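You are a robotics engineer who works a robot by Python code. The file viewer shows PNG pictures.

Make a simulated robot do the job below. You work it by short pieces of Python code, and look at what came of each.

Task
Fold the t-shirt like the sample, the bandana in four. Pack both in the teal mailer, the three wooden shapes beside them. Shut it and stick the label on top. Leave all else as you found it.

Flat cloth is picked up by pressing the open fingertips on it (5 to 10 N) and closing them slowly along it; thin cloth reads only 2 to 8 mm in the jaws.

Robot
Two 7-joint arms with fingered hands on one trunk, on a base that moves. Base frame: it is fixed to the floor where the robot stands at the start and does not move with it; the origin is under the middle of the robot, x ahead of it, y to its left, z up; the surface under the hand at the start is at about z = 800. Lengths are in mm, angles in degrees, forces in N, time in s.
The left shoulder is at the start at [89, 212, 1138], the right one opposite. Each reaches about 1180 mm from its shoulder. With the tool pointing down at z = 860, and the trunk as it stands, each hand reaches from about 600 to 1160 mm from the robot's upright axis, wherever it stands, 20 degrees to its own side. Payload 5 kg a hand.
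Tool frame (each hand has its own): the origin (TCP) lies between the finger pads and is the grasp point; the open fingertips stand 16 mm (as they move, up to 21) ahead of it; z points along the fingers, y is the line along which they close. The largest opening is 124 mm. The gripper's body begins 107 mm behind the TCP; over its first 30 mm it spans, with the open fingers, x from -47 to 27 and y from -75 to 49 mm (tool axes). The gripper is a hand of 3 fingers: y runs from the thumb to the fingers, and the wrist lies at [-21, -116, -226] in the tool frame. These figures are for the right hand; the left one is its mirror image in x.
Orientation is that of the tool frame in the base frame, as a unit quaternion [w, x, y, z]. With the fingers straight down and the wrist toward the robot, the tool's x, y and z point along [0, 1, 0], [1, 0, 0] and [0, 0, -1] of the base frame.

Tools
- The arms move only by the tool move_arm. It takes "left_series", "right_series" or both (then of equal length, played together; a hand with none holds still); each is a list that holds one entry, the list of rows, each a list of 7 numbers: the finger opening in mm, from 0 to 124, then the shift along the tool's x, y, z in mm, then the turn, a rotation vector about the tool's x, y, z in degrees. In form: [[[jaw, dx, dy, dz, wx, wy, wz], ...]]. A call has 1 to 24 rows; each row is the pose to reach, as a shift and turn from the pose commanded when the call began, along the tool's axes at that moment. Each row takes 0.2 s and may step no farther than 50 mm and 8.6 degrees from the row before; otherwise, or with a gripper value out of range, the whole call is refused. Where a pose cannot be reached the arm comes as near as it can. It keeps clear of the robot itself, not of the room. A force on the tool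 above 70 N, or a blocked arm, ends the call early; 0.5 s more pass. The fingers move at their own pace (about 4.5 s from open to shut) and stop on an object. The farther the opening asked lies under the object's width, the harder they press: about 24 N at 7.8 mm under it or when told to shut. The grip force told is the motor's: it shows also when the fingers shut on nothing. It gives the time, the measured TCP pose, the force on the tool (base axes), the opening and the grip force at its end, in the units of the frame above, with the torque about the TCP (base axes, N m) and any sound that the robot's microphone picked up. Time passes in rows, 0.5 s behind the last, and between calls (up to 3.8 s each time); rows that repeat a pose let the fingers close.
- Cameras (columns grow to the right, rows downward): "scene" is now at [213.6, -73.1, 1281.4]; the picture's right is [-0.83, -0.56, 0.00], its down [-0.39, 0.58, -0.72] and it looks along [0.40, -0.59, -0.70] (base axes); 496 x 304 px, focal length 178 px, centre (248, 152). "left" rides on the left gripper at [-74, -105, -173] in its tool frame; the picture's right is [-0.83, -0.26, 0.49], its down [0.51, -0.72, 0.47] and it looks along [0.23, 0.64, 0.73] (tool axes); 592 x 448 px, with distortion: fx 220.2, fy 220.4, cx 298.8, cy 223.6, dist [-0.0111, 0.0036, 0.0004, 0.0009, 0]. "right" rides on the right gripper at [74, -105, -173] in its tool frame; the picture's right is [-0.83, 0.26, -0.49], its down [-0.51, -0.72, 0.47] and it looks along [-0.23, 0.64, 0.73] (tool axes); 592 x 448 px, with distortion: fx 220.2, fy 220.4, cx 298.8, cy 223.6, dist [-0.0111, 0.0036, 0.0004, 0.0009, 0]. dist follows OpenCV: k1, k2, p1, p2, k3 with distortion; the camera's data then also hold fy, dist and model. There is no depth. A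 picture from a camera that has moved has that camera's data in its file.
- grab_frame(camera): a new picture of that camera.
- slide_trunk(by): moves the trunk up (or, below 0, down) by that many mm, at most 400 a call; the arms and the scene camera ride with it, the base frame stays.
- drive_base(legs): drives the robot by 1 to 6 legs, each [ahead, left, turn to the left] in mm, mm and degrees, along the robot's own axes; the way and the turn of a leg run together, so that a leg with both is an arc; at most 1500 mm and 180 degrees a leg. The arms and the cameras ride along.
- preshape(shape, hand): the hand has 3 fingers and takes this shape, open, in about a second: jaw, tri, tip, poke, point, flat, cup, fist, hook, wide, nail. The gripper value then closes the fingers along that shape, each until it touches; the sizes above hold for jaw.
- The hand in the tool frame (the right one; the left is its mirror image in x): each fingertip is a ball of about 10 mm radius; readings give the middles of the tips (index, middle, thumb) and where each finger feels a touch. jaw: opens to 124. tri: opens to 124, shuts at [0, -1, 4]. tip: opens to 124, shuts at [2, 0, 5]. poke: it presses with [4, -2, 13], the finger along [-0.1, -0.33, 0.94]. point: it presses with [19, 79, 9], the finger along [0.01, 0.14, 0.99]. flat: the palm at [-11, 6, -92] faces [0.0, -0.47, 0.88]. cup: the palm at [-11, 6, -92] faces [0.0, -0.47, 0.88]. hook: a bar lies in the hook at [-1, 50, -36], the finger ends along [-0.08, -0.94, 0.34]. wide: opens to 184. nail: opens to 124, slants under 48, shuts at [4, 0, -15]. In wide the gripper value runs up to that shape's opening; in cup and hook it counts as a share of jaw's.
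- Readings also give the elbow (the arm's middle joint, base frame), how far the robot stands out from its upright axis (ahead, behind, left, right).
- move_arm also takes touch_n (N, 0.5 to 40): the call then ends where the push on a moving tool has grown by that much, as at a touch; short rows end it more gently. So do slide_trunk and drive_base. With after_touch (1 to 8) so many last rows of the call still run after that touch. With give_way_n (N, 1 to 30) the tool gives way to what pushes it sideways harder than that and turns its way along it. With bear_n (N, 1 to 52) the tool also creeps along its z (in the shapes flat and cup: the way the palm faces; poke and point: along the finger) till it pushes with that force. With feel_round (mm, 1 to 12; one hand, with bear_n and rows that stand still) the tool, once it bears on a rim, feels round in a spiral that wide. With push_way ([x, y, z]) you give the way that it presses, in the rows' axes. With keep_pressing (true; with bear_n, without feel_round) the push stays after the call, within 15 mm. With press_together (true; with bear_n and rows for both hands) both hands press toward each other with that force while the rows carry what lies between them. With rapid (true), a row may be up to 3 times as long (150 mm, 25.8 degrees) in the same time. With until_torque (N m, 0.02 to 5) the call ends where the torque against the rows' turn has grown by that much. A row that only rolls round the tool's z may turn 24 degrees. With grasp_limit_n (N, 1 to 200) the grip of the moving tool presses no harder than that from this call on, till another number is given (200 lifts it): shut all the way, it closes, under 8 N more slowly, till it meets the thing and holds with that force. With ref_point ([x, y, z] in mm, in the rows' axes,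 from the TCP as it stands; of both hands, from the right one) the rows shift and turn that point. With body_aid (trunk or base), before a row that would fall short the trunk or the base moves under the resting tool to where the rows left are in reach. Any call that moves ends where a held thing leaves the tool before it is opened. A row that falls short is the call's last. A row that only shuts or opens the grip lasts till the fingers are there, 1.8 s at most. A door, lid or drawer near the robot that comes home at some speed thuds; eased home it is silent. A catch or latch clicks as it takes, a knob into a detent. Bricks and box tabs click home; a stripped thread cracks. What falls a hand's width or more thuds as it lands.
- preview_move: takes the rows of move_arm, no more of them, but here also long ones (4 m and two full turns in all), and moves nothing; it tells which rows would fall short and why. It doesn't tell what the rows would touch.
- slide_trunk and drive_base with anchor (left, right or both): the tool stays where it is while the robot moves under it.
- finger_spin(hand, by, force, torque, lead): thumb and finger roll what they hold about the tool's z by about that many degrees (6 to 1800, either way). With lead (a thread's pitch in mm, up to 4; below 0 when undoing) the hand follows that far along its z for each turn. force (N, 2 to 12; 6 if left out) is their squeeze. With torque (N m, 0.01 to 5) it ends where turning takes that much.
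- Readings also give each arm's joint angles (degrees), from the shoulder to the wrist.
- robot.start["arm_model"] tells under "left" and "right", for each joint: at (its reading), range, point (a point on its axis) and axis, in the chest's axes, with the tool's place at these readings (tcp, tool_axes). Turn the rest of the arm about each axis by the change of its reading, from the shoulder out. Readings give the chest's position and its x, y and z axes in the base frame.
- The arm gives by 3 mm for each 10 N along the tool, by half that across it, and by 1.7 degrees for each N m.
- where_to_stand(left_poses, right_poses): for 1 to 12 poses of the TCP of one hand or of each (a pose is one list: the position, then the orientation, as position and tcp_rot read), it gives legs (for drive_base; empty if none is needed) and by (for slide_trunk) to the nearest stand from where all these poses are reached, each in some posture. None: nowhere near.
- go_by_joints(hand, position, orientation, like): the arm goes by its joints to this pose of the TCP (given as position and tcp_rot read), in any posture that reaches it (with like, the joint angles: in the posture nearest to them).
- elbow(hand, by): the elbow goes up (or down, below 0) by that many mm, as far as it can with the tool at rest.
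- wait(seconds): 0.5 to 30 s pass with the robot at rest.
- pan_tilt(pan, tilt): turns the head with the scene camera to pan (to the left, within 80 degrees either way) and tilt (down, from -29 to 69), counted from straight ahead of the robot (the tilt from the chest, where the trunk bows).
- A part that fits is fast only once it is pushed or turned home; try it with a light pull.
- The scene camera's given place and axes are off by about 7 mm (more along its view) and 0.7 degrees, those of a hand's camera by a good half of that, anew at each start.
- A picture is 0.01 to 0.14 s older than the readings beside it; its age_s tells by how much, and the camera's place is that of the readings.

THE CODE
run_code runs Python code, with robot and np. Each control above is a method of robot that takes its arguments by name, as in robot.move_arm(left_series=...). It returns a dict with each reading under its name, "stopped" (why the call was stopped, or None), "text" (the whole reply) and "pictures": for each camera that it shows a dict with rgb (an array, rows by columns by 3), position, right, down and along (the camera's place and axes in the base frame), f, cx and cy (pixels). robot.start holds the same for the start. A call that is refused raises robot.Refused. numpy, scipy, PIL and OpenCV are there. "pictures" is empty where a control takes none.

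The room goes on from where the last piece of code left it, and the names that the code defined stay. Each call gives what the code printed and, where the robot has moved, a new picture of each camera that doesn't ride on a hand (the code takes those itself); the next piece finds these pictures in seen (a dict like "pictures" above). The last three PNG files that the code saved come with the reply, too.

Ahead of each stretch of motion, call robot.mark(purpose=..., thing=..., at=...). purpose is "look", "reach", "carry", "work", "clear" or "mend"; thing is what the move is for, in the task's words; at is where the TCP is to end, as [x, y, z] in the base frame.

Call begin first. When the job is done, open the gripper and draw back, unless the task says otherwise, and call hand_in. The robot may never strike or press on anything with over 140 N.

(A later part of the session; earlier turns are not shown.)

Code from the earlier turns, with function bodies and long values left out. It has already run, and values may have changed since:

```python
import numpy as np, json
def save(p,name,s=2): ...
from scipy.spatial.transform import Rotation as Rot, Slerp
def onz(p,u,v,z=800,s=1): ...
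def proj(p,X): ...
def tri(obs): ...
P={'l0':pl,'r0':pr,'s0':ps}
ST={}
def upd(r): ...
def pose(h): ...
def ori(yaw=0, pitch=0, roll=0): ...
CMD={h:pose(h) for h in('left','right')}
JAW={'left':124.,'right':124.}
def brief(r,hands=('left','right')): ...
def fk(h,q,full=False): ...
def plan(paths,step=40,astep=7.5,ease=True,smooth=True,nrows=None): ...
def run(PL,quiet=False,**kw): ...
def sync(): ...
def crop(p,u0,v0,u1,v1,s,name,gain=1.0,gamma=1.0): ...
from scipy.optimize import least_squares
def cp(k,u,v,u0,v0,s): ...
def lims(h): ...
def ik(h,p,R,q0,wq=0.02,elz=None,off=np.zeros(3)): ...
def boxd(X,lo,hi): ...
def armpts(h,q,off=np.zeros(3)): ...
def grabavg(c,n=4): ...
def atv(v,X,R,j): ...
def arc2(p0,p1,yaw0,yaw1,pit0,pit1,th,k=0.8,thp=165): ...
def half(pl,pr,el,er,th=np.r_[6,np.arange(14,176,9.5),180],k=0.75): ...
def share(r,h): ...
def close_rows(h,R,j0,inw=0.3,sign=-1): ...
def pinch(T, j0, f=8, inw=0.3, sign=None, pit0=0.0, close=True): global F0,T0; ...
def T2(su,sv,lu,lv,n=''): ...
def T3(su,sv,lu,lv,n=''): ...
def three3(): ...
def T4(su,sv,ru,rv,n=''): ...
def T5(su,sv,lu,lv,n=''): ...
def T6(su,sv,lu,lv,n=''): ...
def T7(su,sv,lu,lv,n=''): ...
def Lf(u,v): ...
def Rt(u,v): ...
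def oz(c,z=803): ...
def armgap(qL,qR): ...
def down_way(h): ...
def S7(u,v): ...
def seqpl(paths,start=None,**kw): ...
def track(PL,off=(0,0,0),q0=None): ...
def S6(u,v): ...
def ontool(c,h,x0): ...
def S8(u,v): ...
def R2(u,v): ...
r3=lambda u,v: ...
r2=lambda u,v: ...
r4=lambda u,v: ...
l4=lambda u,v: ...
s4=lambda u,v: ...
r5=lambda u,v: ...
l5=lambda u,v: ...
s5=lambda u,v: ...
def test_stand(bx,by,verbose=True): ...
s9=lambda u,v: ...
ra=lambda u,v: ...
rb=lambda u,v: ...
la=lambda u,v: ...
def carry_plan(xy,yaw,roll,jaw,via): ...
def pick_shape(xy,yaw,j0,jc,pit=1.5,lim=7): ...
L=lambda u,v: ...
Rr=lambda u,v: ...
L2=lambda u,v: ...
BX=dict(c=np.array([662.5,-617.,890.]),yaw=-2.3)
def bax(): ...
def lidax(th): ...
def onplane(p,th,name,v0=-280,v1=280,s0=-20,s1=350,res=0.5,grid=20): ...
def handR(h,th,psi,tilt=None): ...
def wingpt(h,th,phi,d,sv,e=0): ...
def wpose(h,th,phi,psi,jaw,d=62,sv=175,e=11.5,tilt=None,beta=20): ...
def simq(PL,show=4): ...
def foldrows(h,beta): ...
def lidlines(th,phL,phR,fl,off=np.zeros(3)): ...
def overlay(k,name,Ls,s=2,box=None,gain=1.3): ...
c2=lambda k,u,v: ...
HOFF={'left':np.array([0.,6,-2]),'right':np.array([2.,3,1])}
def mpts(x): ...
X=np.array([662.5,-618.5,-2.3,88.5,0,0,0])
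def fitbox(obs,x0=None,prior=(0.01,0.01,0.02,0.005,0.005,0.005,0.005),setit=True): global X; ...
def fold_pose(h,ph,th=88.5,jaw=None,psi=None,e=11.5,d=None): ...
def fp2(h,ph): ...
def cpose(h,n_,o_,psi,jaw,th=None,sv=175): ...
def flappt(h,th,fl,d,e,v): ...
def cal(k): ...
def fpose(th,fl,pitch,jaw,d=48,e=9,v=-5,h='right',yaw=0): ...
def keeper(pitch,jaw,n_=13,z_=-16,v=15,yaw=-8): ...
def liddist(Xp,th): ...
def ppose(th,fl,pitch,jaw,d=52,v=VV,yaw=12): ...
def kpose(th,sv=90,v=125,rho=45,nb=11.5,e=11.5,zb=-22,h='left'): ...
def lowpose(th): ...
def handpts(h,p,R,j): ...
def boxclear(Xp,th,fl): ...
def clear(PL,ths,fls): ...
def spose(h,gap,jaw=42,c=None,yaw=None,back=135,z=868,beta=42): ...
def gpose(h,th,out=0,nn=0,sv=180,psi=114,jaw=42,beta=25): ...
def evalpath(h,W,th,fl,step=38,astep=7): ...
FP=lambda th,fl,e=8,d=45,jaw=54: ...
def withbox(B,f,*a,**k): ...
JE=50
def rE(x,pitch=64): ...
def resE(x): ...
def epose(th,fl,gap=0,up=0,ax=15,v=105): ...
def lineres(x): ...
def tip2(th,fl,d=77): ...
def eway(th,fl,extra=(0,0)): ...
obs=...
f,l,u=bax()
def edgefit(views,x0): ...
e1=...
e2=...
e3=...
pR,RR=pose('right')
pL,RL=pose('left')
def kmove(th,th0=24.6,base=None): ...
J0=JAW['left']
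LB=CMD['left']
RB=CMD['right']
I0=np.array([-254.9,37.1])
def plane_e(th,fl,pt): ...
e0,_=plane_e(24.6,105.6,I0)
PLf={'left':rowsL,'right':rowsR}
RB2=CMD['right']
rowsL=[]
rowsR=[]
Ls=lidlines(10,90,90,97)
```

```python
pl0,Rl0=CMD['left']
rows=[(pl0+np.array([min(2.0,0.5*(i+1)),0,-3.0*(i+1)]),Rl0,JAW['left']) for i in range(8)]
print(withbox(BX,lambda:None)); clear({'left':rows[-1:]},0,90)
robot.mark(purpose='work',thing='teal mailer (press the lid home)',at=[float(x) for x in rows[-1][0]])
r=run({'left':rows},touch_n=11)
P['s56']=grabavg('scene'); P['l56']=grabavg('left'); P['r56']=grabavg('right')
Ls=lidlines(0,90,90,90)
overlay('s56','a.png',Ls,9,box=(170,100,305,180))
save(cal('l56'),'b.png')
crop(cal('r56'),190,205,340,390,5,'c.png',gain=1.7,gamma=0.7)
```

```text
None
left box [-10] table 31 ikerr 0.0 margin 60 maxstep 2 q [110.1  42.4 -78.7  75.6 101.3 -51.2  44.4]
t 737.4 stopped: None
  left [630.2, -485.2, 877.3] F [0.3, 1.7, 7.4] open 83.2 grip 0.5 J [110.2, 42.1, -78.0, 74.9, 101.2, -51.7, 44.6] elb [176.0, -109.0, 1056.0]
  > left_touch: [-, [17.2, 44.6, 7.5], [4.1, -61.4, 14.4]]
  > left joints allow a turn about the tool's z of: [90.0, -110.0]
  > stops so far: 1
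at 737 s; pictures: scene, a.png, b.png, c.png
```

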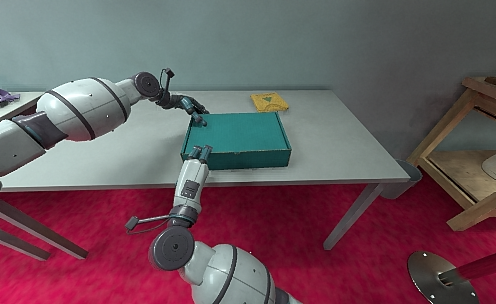

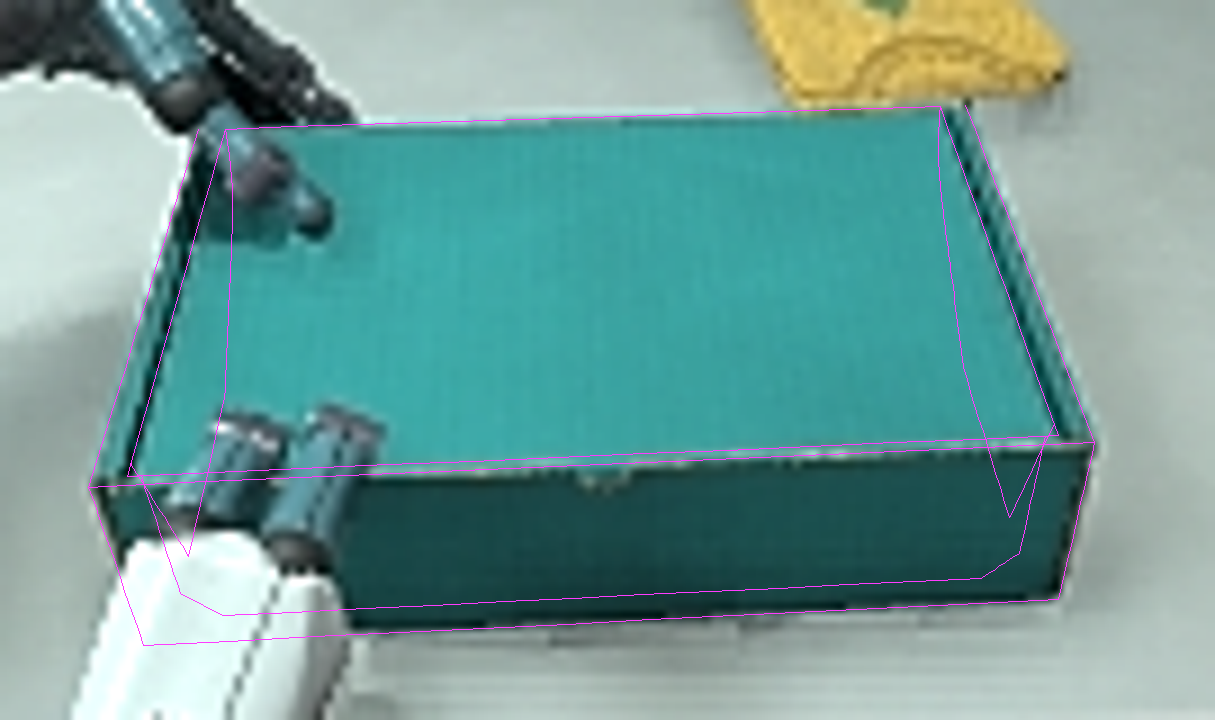

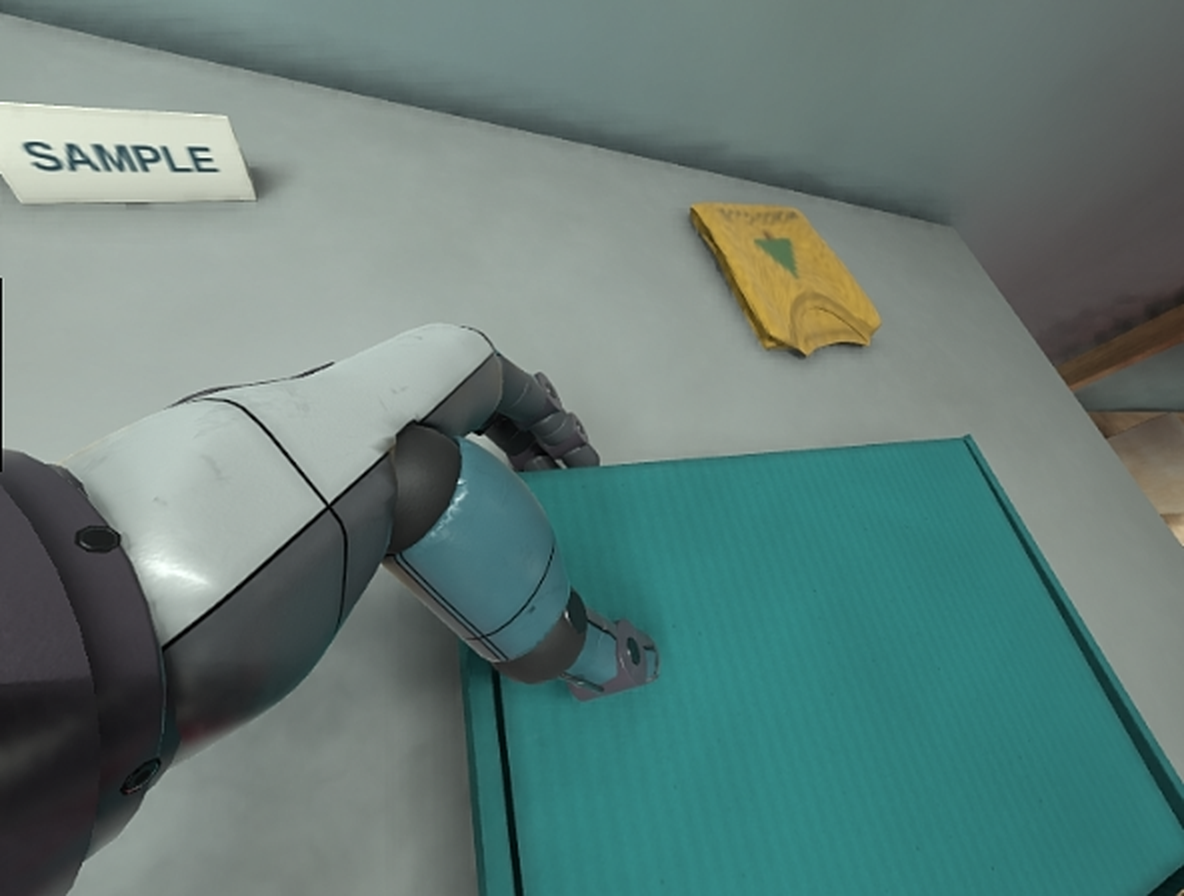

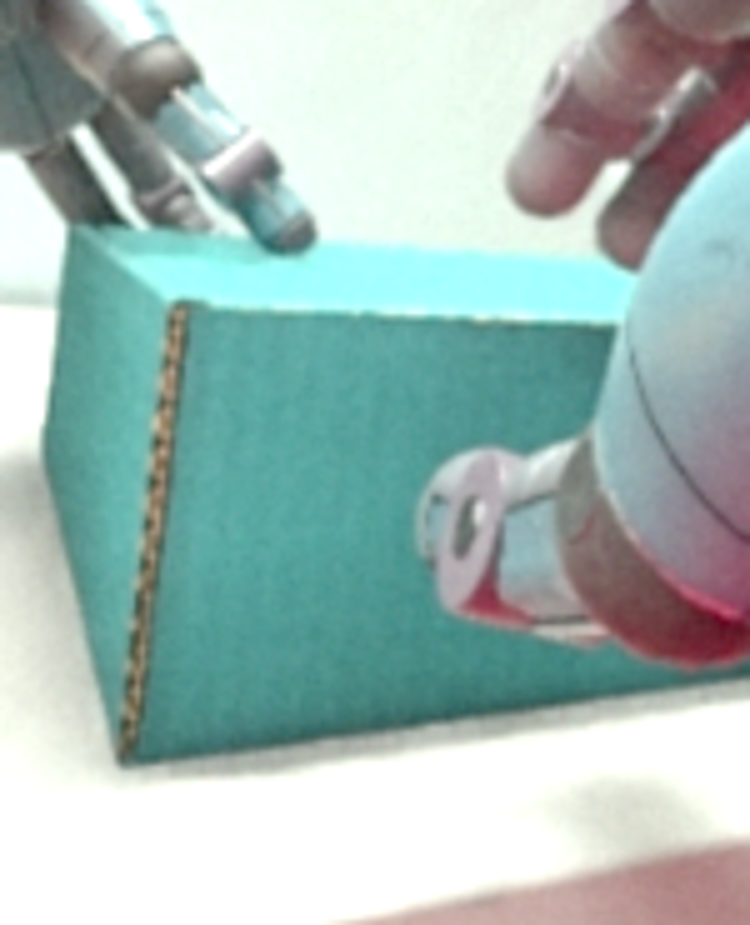

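```python
save(cal('l11'),'a.png'); save(cal('l24'),'b.png'); save(cal('l10'),'c.png')
for k in('l11','l24','l10'): print(k,cal(k)['position'])
```

```text
l11 [ 719.3  253.1 1045.6]
l24 [ 514.9 -250.8 1208.3]
l10 [ 449.6  256.5 1207.8]
at 737 s; pictures: a.png, b.png, c.png
```

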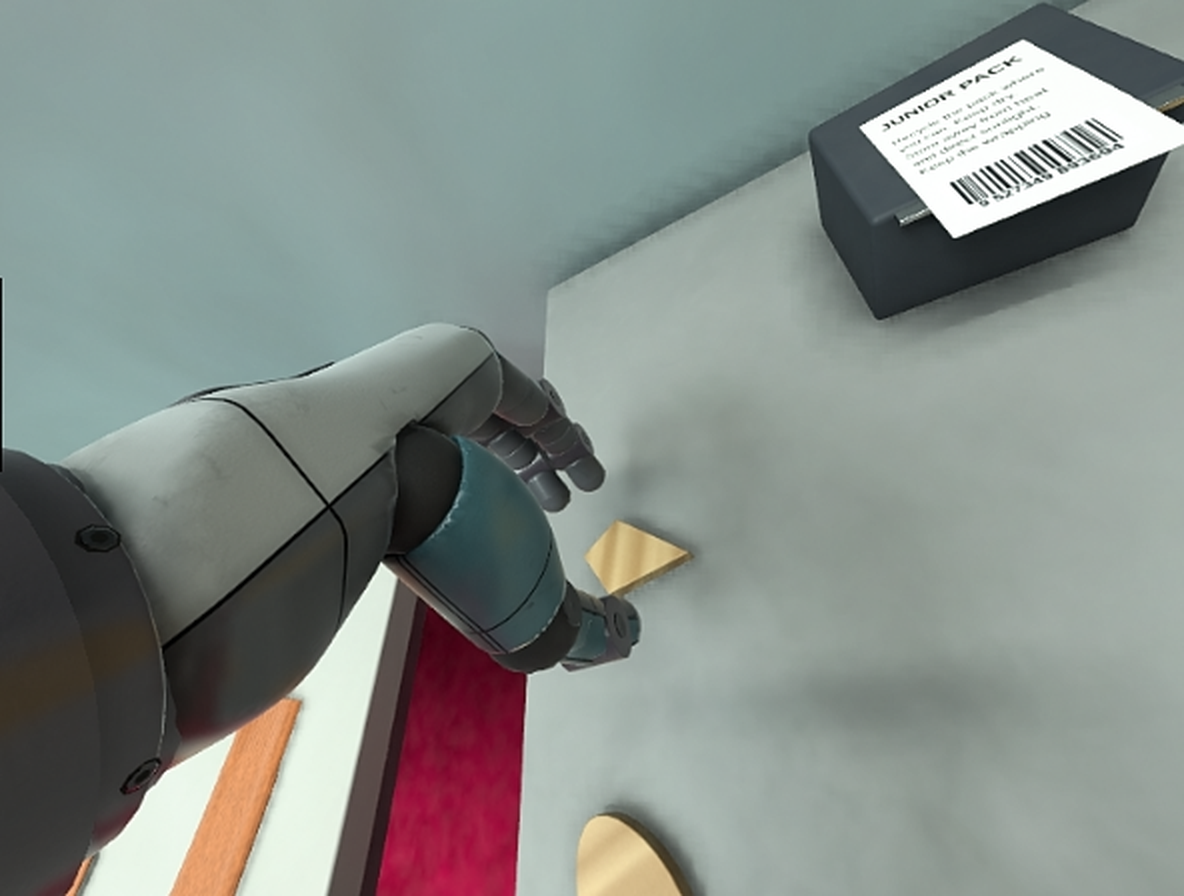

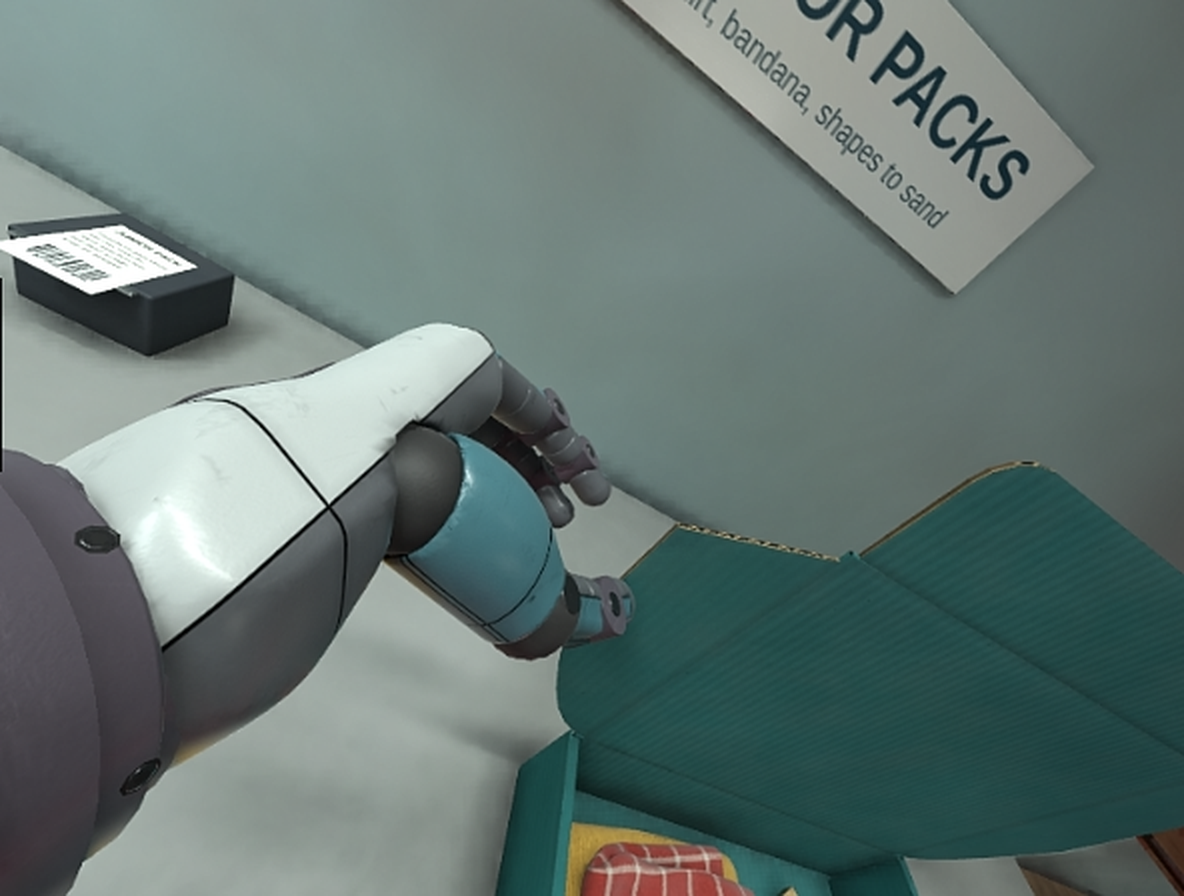

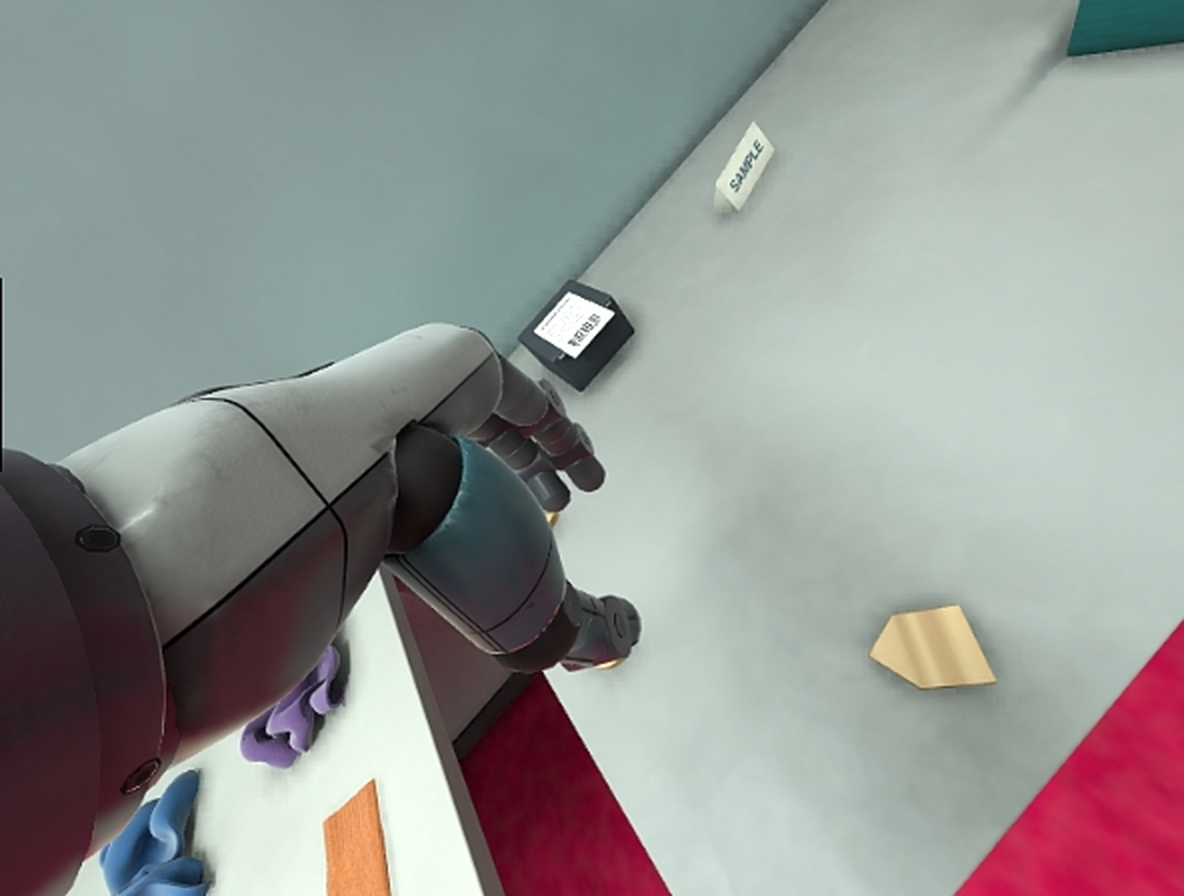

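```python
crop(cal('l11'),395,0,592,170,6,'a.png',gain=1.1,gamma=0.8)
crop(cal('l24'),0,95,130,185,9,'b.png',gain=1.1,gamma=0.8)
crop(cal('l10'),250,130,330,205,12,'c.png',gain=1.1,gamma=0.8)
```

```text
at 737 s; pictures: a.png, b.png, c.png
```

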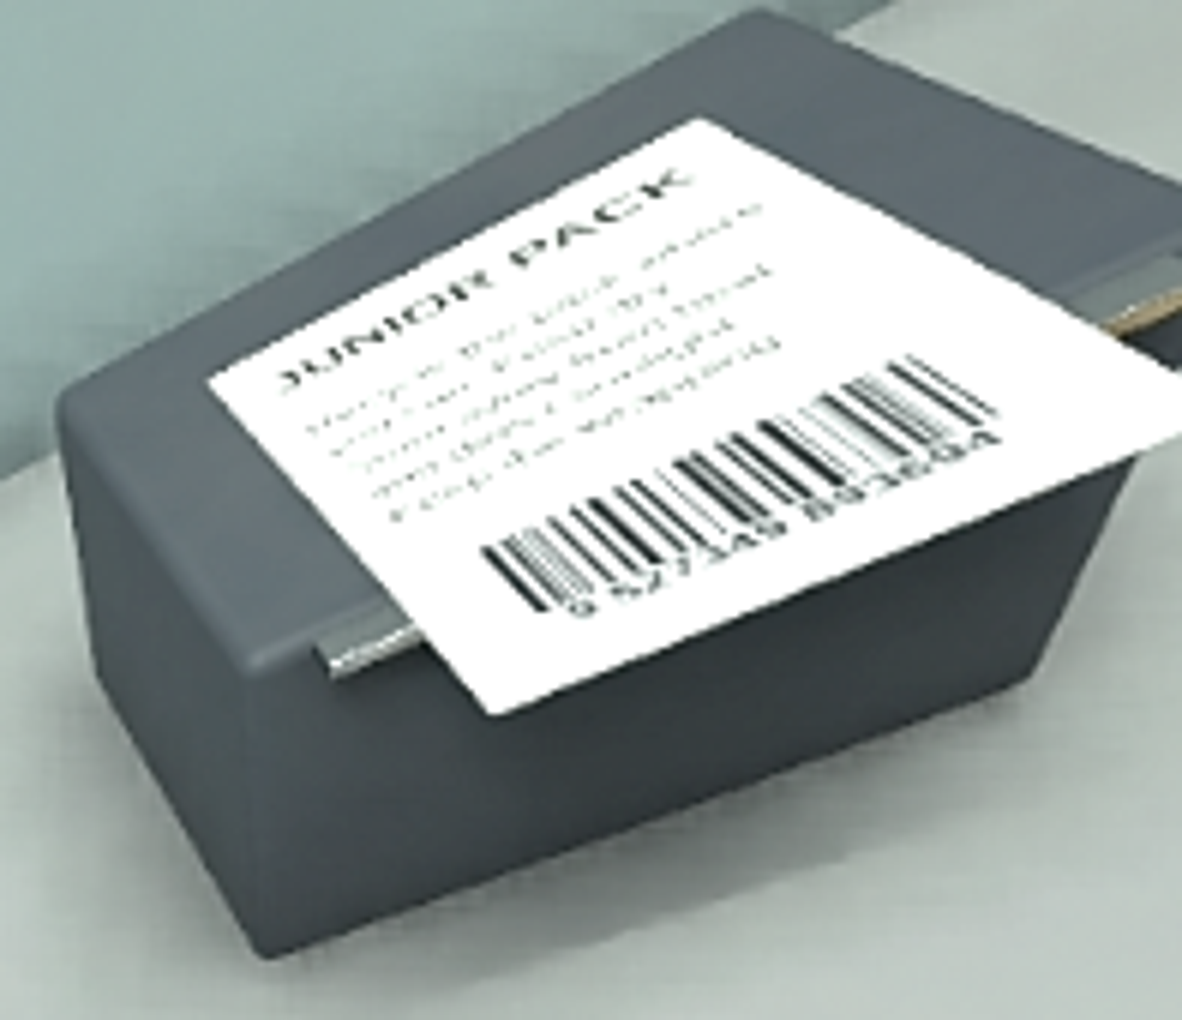

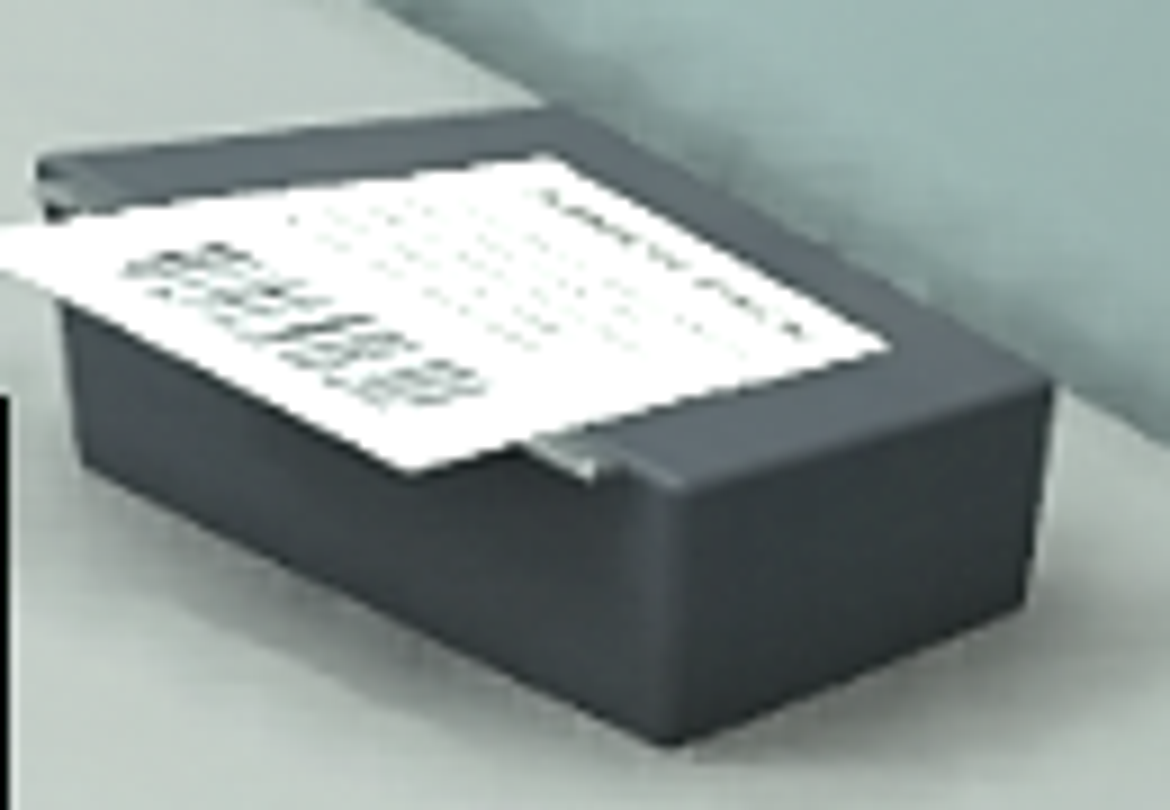

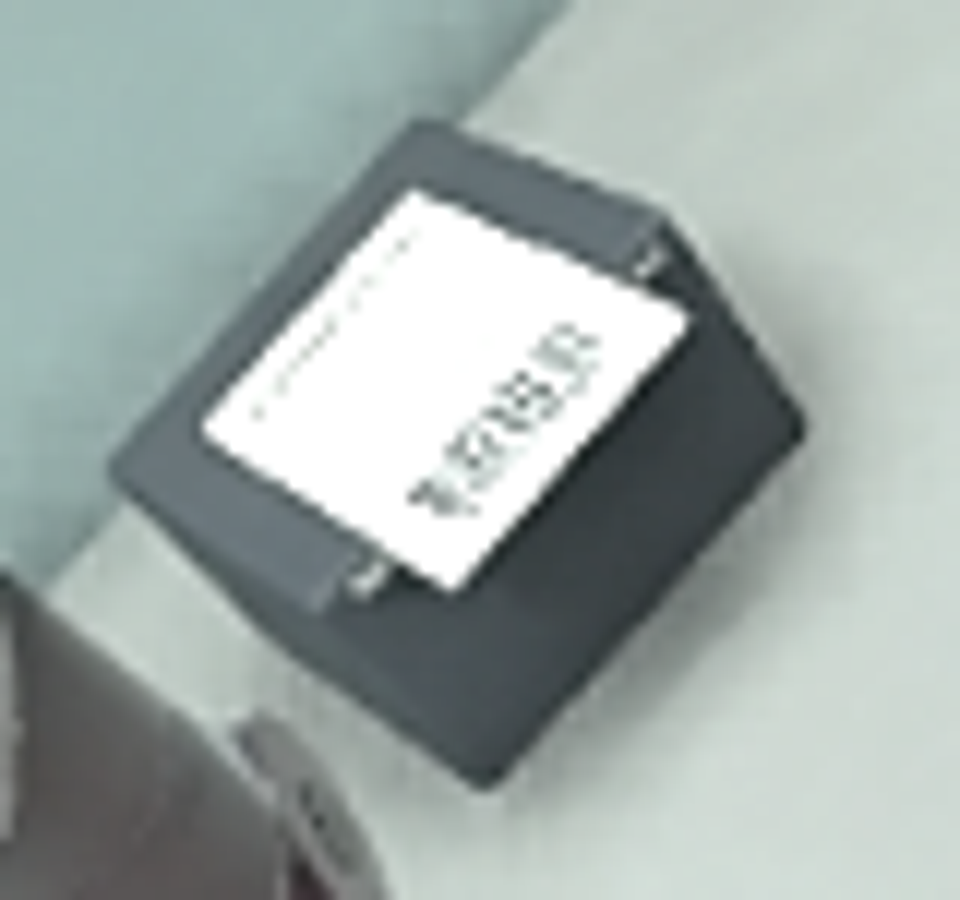

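```python
A=lambda u,v: cp('l11',u,v,395,0,6); B=lambda u,v: cp('l24',u,v,0,95,9); C=lambda u,v: cp('l10',u,v,250,130,12)
pts={'farL':[A(207,382),B(545,155),C(200,432)],'farR':[A(700,117),B(890,347),C(413,187)],'nearL':[A(494,716),C(450,593)],'nearR':[B(410,473),C(692,318)],
     'barL':[A(335,675),B(40,195),C(368,597)],'barR':[B(592,475),C(655,270)],'baseL':[A(268,962),B(83,462),C(487,790)],'baseR':[A(1030,680),B(672,748),C(808,432)],
     'topBL':[A(58,405),B(555,103),C(108,468)],'topBR':[A(765,5),B(1055,378),C(425,115)],'topFL':[A(250,668),B(38,160),C(318,607)]}
LP={}
for k,o in pts.items(): LP[k],e=tri(o); print(k,LP[k],np.round(e,1))
print(np.linalg.norm(LP['farL']-LP['farR']),np.linalg.norm(LP['nearL']-LP['nearR']),np.linalg.norm(LP['farL']-LP['nearL']),np.linalg.norm(LP['farR']-LP['nearR']))
print(onz(*B(1027,603),800), onz(*A(100,680),800))
```

```text
farL [1007.8  155.5  870.8] [2.4 4.4 2. ]
farR [1005.    78.3  871.7] [2.6 5.1 2.9]
nearL [893.8 159.9 872.5] [0.2 0.2]
nearR [890.7  81.9 869.2] [3.5 3.5]
barL [919.8 168.8 866.5] [2.4 4.2 1.8]
barR [917.6  72.4 865.6] [3. 3.]
baseL [928.7 177.1 796.5] [1.4 3.9 2.6]
baseR [924.9  60.5 797.1] [1.4 3.3 2. ]
topBL [1033.5  174.7  867.8] [2.3 4.3 2.4]
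topBR [1029.1   57.   869.6] [3.  4.2 1.5]
topFL [928.8 177.3 867.5] [2.7 4.9 2.5]
77.22792538226773 78.18083021555965 114.01644678069529 114.40116777517817
[1022.3   52.7  800. ] [1033.8  175.5  800. ]
at 737 s; pictures: none, as the robot has not moved
```

```python
print(ST['robot x, y, heading'] if 'robot x, y, heading' in ST else [k for k in ST])
lo,hi=lims('left'); print(lo,hi)
qL=np.array(ST['left_joint angles'])
base=np.array([-280,-619,0.])
def tst(h,p,R,q0,off,elz=None):
    q=np.array(q0)
    for _ in range(4): q,e1,e2=ik(h,np.array(p,float),R,q,off=off,elz=elz)
    lo,hi=lims(h); A_,ra=armpts(h,q,off); d=boxd(A_,[340,-1240,0],[1140,460,800])-ra
    return q,round(e1,1),round(e2,1),round(np.min(np.minimum(q-lo,hi-q))),d.round(),fk(h,q,True)[2][3]+off
for bx,by in((-130,-300),(-130,-400),(-180,-300),(-200,-200)):
    off=np.array([bx,by,0.])-base
    for elz in (1000,1100):
        a=tst('left',[903,119,871],ori(-2,60,0),[90,20,-70,70,100,0,100],off,elz); b=tst('left',[490,-615,925],ori(0,60,0),a[0],off,elz)
        print(bx,by,elz,'\n  pick',a,'\n  place',b)
```

```text
[-279.8, -619.0, 0.2]
[ -66.  -23. -147.    2. -164. -115. -172.] [170. 147. 147. 144. 164. 115. 172.]
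-130 -300 1000 
  pick (array([ 96.9,  52.7, -79. ,  74.7, -58.9, -28.9, 137.4]), np.float64(0.0), np.float64(0.0), 35, array([288., 225., 176., 138.,  92.,  74.,  45.,  47.,  21.,  45.,  45.,  43.,  72., 106.]), array([ 242. ,  274.7, 1000. ])) 
  place (array([ 102.6,   -7.3, -100.6,  105.8,  -29.1, -115. ,   88.4]), np.float64(0.2), np.float64(0.0), 0, array([220., 147., 106.,  77.,  80.,  79.,  72., 102., 110., 107., 109., 120., 126., 160.]), array([ 393.6, -179.8,  962.4]))
-130 -300 1100 
  pick (array([ 120.1,   50.6, -117.7,   74.7,  -51.9,  -41.9,  152.7]), np.float64(0.0), np.float64(0.0), 19, array([316., 273., 244., 221., 168., 131.,  83.,  66.,  21.,  45.,  45.,  43.,  72., 106.]), array([ 281.8,  264.9, 1100. ])) 
  place (array([ 103. ,   -7.3, -100.8,  105.8,  -28.7, -115. ,   88.7]), np.float64(0.6), np.float64(0.2), 0, array([221., 149., 108.,  80.,  82.,  80.,  73., 102., 110., 107., 109., 120., 126., 160.]), array([ 394.7, -179.7,  965. ]))
-130 -400 1000 
  pick (array([ 95. ,  55.1, -74.8,  65.9,  99.3,  22.8, -20.1]), np.float64(0.0), np.float64(0.0), 64, array([294., 233., 184., 146.,  93.,  74.,  46.,  47.,  22.,  45.,  45.,  43.,  72., 106.]), array([ 224.8,  187.6, 1000. ])) 
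  place (array([ 101. ,    4.7, -100. ,  118.5,  146.6,  115. ,  -94.2]), np.float64(0.2), np.float64(0.1), 0, array([214., 136.,  92.,  62.,  68.,  70.,  66.,  99., 110., 107., 109., 120., 126., 160.]), array([ 397.1, -180.2,  946.7]))
-130 -400 1100 
  pick (array([ 120.1,   53.2, -119.7,   65.9,  114.9,   38.1,  -10.8]), np.float64(0.0), np.float64(0.0), 27, array([321., 278., 248., 224., 170., 132.,  84.,  66.,  22.,  45.,  45.,  43.,  72., 106.]), array([ 265.2,  179.6, 1100. ])) 
  place (array([ 101.3,    4.7, -100.2,  118.5,  146.9,  115. ,  -93.9]), np.float64(0.6), np.float64(0.2), 0, array([215., 138.,  94.,  64.,  70.,  71.,  67.,  99., 110., 107., 109., 120., 126., 160.]), array([ 398.1, -179.9,  949.1]))
-180 -300 1000 
  pick (array([100. ,  46.6, -80.8,  63.5, -65.6, -26. , 145.6]), np.float64(0.0), np.float64(0.0), 26, array([307., 238., 183., 142.,  93.,  75.,  46.,  47.,  21.,  45.,  45.,  43.,  72., 106.]), array([ 232.6,  238.4, 1000. ])) 
  place (array([ 107.7,   -6.4, -102.3,  101.6,  -22.7, -111.1,   94.5]), np.float64(0.0), np.float64(0.0), 4, array([261., 187., 142., 115., 108., 101.,  88., 110., 110., 107., 109., 120., 126., 160.]), array([ 358.3, -172.2, 1000. ]))
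-180 -300 1100 
  pick (array([ 120.8,   43.6, -121.4,   63.5,  -53.3,  -39.9,  160.7]), np.float64(0.0), np.float64(0.0), 11, array([334., 282., 248., 223., 171., 133.,  85.,  67.,  21.,  45.,  45.,  43.,  72., 106.]), array([ 271.3,  223.6, 1100. ])) 
  place (array([ 120.8,  -10.5, -112.6,  101.6,   -5.7, -114.7,  109.9]), np.float64(0.0), np.float64(0.0), 0, array([301., 252., 230., 215., 180., 154., 122., 126., 110., 107., 109., 120., 126., 160.]), array([ 370.3, -203.7, 1100. ]))
-200 -200 1000 
  pick (array([102.5,  40.1, -84.7,  64.6, -52.9, -31.2, 133.3]), np.float64(0.0), np.float64(0.0), 39, array([308., 233., 176., 135.,  93.,  74.,  46.,  47.,  21.,  45.,  45.,  43.,  72., 106.]), array([ 249.4,  296.7, 1000. ])) 
  place (array([ 106.6,  -17.5, -100.9,   84.6,  -21.1, -105. ,   95.3]), np.float64(0.0), np.float64(0.0), 6, array([281., 205., 151., 117., 111., 106.,  94., 114., 110., 107., 109., 120., 126., 160.]), array([ 311.7, -161.5, 1000. ]))
-200 -200 1100 
  pick (array([ 121. ,   36.7, -121.4,   64.6,  -42.8,  -43.2,  151.1]), np.float64(0.0), np.float64(0.0), 21, array([335., 280., 245., 220., 171., 133.,  85.,  66.,  21.,  45.,  45.,  43.,  72., 106.]), array([ 285.9,  277.4, 1100. ])) 
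  place (array([ 120.6,  -21.4, -112.5,   84.6,   -1.5, -107.9,  110.4]), np.float64(0.0), np.float64(0.0), 2, array([320., 267., 236., 216., 184., 159., 128., 130., 110., 107., 109., 120., 126., 160.]), array([ 319.4, -189.8, 1100. ]))
at 737 s; pictures: none, as the robot has not moved
```

```python
RLAB=ori(-2,60,0)
pl0,Rl0=CMD['left']; sL=Slerp([0,1],Rot.concatenate([Rl0,RLAB])); print(np.degrees((Rl0.inv()*RLAB).magnitude()))
WL=[(pl0+[5,0,22],Rl0,88),(pl0+[10,15,85],sL(0.05),80),(np.array([650,-340,1010.]),sL(0.4),55),(np.array([650,-190,975.]),sL(0.82),36),(np.array([650,-109,935.]),RLAB,30)]
pr0,Rr0=CMD['right']
WR=[(np.array([345,-520,935.]),ori(14,68,0)*Rot.from_euler('z',15,degrees=True),50),(np.array([350,-640,980.]),ori(36,75,0),50),(np.array([372,-770,1010.]),ori(50,75,0),50),(np.array([400,-900,1035.]),ori(50,70,0),50)]
PLg=plan({'left':WL,'right':WR},step=40,astep=7); print(len(PLg['left']))
clear(PLg,0,90); simq(PLg,4); print(track(PLg)[0])
```

```text
88.21915453286826
16
left box [-1, 5, 35, 58, 82, 105, 120, 134, 150, 166, 184, 206, 207, 209, 222, 231] table 51 ikerr 0.0 margin 47 maxstep 17 q [ 61.2  56.7 -23.7  90.1 -28.2 -10.7  87.5]
right box [36, 52, 67, 70, 71, 72, 74, 76, 79, 81, 83, 86, 91, 107, 131, 142] table 60 ikerr 0.0 margin 7 maxstep 31 q [ 66.9  85.1 -47.9 117.1  46.2  33.4  34.4]
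left max step [13.5  5.1 16.6  3.4 16.1  5.3  7. ]
    0 [110.2  42.1 -78.   74.9 101.2 -51.7  44.6] [ 175.3 -108.6 1056.2]
    4 [117.7  46.7 -78.4  81.6  92.3 -51.7  49.3] [ 157.6  -79.2 1107.4]
    8 [117.8  58.6 -79.1  91.9  68.3 -39.3  52.8] [  83.6  -13.8 1115.2]
    12 [100.9  66.4 -68.4  97.5  23.3 -25.7  72.2] [  14.6   21.1 1063.3]
    16 [ 61.2  56.7 -23.7  90.1 -28.2 -10.7  87.5] [-38.7 -12.3 908.5]
    16 [ 61.2  56.7 -23.7  90.1 -28.2 -10.7  87.5] [-38.7 -12.3 908.5]
right max step [ 8.2 11.   8.7  4.1 22.2 10.2 31.5]
    0 [ 48.9   2.2 -58.4 117.7 105.7  77.9 -97.7] [ -47.  -815.5  679.4]
    4 [  53.1   20.6  -58.7  132.4  120.2   63.2 -104.2] [ -20.1 -967.   710.6]
    8 [ 54.7  49.2 -47.1 136.4 122.2  30.4 -81. ] [  -47.6 -1172.6   835.1]
    12 [ 61.   73.3 -45.1 126.1  62.4  26.2   6.2] [  -92.7 -1278.9  1004.7]
    16 [ 66.9  85.1 -47.9 117.1  46.2  33.4  34.4] [ -132.2 -1302.5  1093.5]
    16 [ 66.9  85.1 -47.9 117.1  46.2  33.4  34.4] [ -132.2 -1302.5  1093.5]
165.11485303700192
at 737 s; pictures: none, as the robot has not moved
```

```python
WR=[(np.array([345,-520,935.]),ori(14,68,0)*Rot.from_euler('z',15,degrees=True),50),(np.array([352,-640,985.]),ori(34,75,0),50),(np.array([372,-770,1015.]),ori(46,75,0),50)]
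PLg=plan({'left':WL,'right':WR},step=40,astep=7); print(len(PLg['left']))
clear(PLg,0,90); print(track(PLg)[0])
robot.mark(purpose='clear',thing='teal mailer',at=[650.,-109.,935.])
r=run(PLg)
P['s57']=grabavg('scene'); P['l57']=grabavg('left'); P['r57']=grabavg('right')
Ls=lidlines(0,90,90,90)
crop(cal('s57'),170,100,305,180,9,'a.png',gain=1.2)
save(cal('l57'),'b.png'); save(cal('r57'),'c.png')
```

```text
16
left box [-1, 5, 36, 59, 83, 105, 120, 134, 149, 166, 185, 207, 207, 210, 222, 231] table 51 ikerr 0.0 margin 47 maxstep 16 q [ 61.2  56.7 -23.7  90.1 -28.2 -10.7  87.5]
right box [34, 45, 58, 69, 70, 71, 72, 73, 75, 77, 80, 82, 85, 87, 89, 90] table 57 ikerr 0.0 margin 7 maxstep 25 q [ 53.1  70.5 -36.3 128.9  72.   22.2  -6.5]
163.1555934391966
t 741.3 stopped: None
  left [649.7, -107.6, 935.9] F [0.1, -0.2, -0.7] open 31.1 grip 0.0 J [67.6, 62.5, -36.7, 90.3, -48.4, -16.1, 114.7] elb [-37.0, 9.8, 955.0]
  right [372.9, -769.4, 1013.5] F [0.1, 0.0, 2.3] open 51.5 grip 0.1 J [47.4, 67.1, -29.2, 128.9, 67.8, 18.6, -4.1] elb [-110.9, -1262.0, 948.9]
  > left joints allow a turn about the tool's z of: [270.0, -290.0]
  > right joints allow a turn about the tool's z of: [10.0, -220.0]
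  > stops so far: 1
at 741 s; pictures: scene, a.png, b.png, c.png
```

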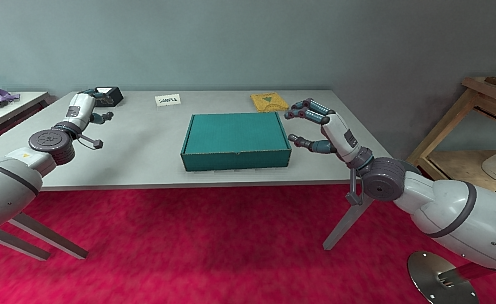

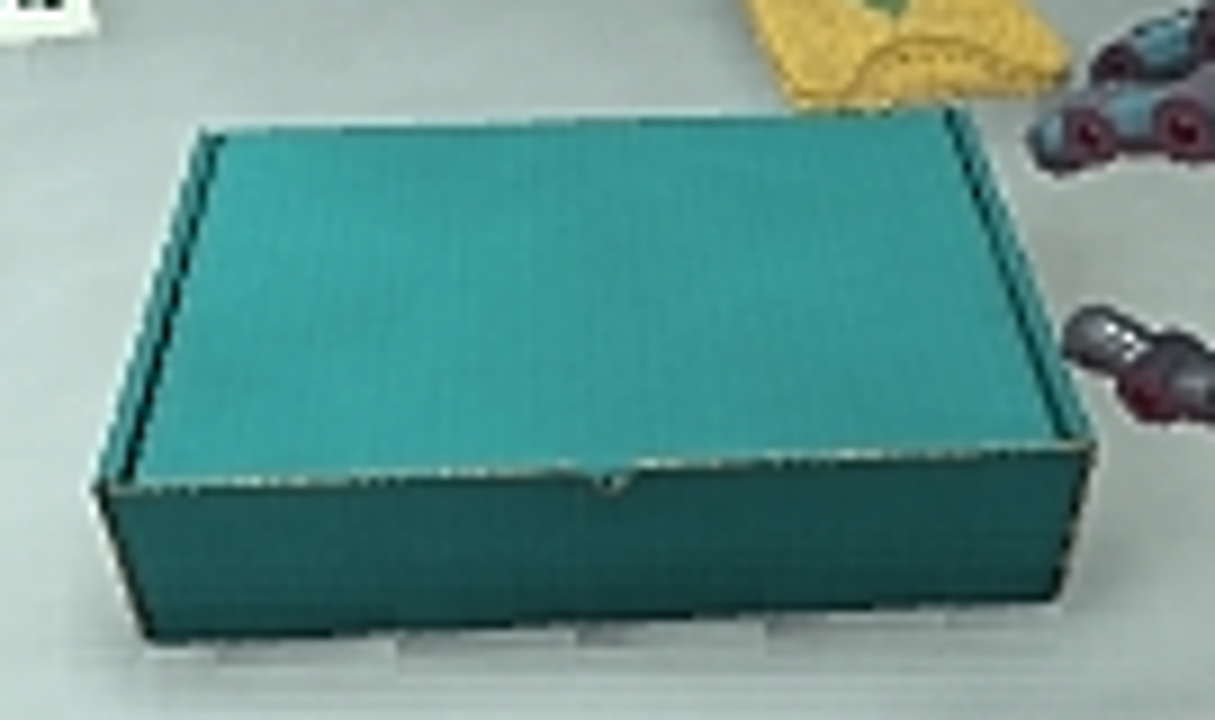

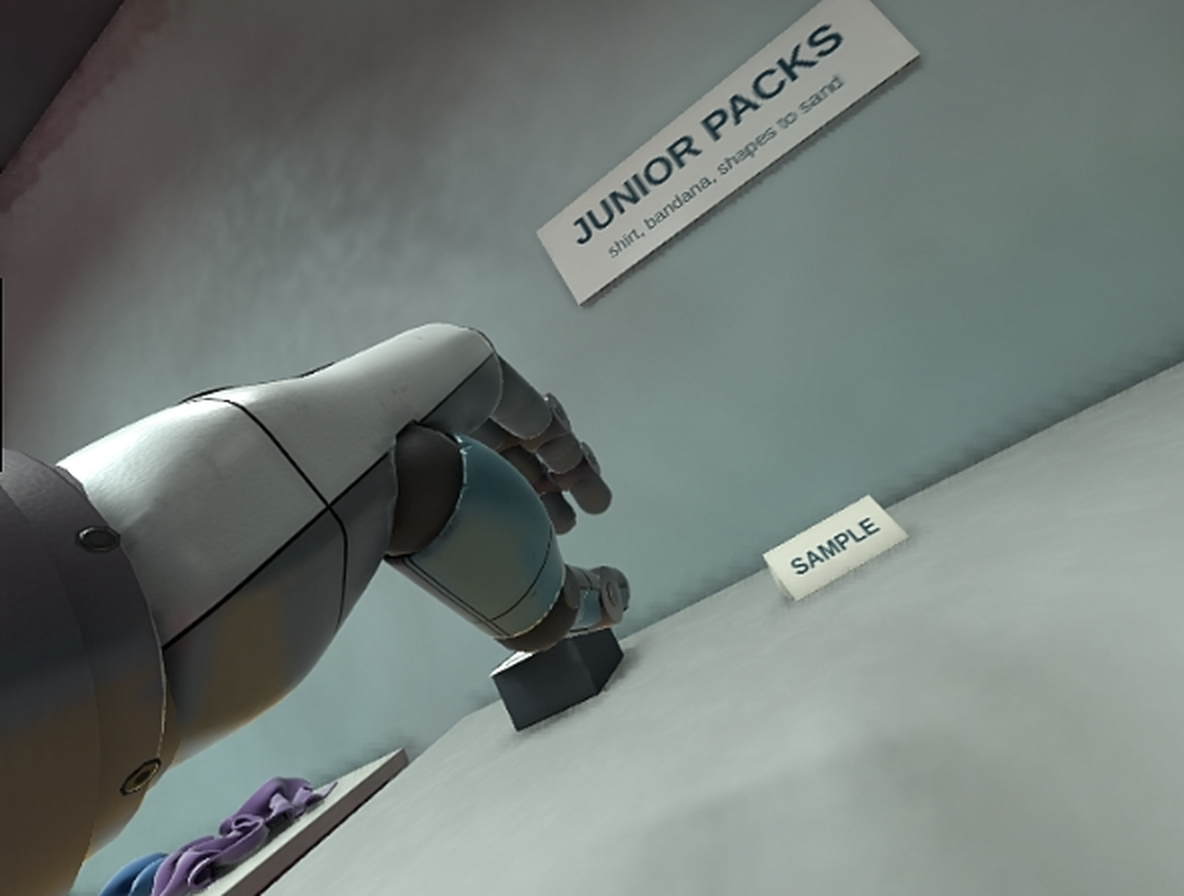

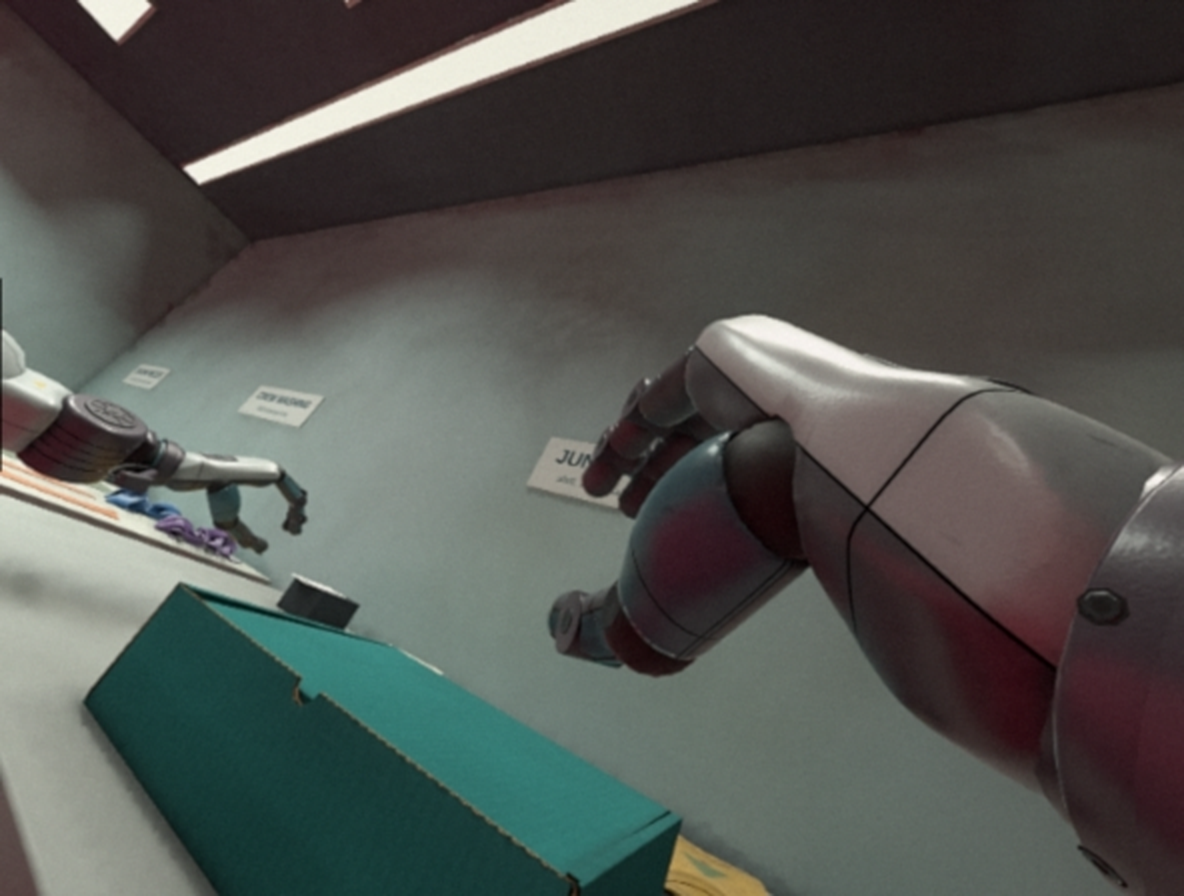

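```python
def standclear(d):
    out={}
    for h in('left','right'):
        q=np.array(ST[h+'_joint angles']); A_,ra=armpts(h,q); H_,rh=handpts(h,*pose(h),JAW[h]); Xs=np.r_[A_[:10],H_]; rr=np.r_[ra[:10],rh]; m=[1e4]*4
        for t in np.linspace(0,1,12):
            Y=Xs+t*np.array([d[0],d[1],0.])
            m=np.minimum(m,[(boxclear(Y,0,90)-rr[:,None]).min(),(boxd(Y,[335,-1240,0],[1140,460,800])-rr).min(),(boxd(Y,[890,55,800],[1035,180,875])-rr).min(),(boxd(Y,[920,-300,800],[970,-160,865])-rr).min()])
        out[h]=m.round()
    return out
print(standclear((150,219)),[ln for ln in r['text'].split('\n') if 'stands out' in ln])
robot.mark(purpose='reach',thing='label',at=[906.,117.,873.])
r=upd(robot.drive_base(legs=[[150,219,0]])); sync(); brief(r); print([ln for ln in r['text'].split('\n') if 'robot x' in ln])
P['s58']=grabavg('scene'); P['l58']=grabavg('left'); P['r58']=grabavg('right')
save(cal('s58'),'a.png',3); save(cal('l58'),'b.png'); save(cal('r58'),'c.png')
```

```text
{'left': array([230.,  70.,  97., 242.]), 'right': array([ 22.,  92., 704., 477.])} ['stands out: [960.0, 290.0, 710.0, 740.0]']
t 743.8 stopped: None
  left [803.4, 114.4, 935.3] F [0.2, 0.0, -0.5] open 31.1 grip 0.0 J [67.5, 62.5, -36.7, 90.3, -48.3, -16.2, 114.7] elb [117.0, 233.0, 955.0]
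  right [525.0, -546.3, 1012.9] F [-0.1, -0.3, 2.3] open 51.5 grip 0.0 J [47.3, 67.0, -29.1, 128.9, 67.9, 18.5, -4.3] elb [39.1, -1038.1, 947.9]
  > stops so far: 1
['robot x, y, heading: [-130.9, -393.4, 0.2]']
at 744 s; pictures: scene, a.png, b.png, c.png
```

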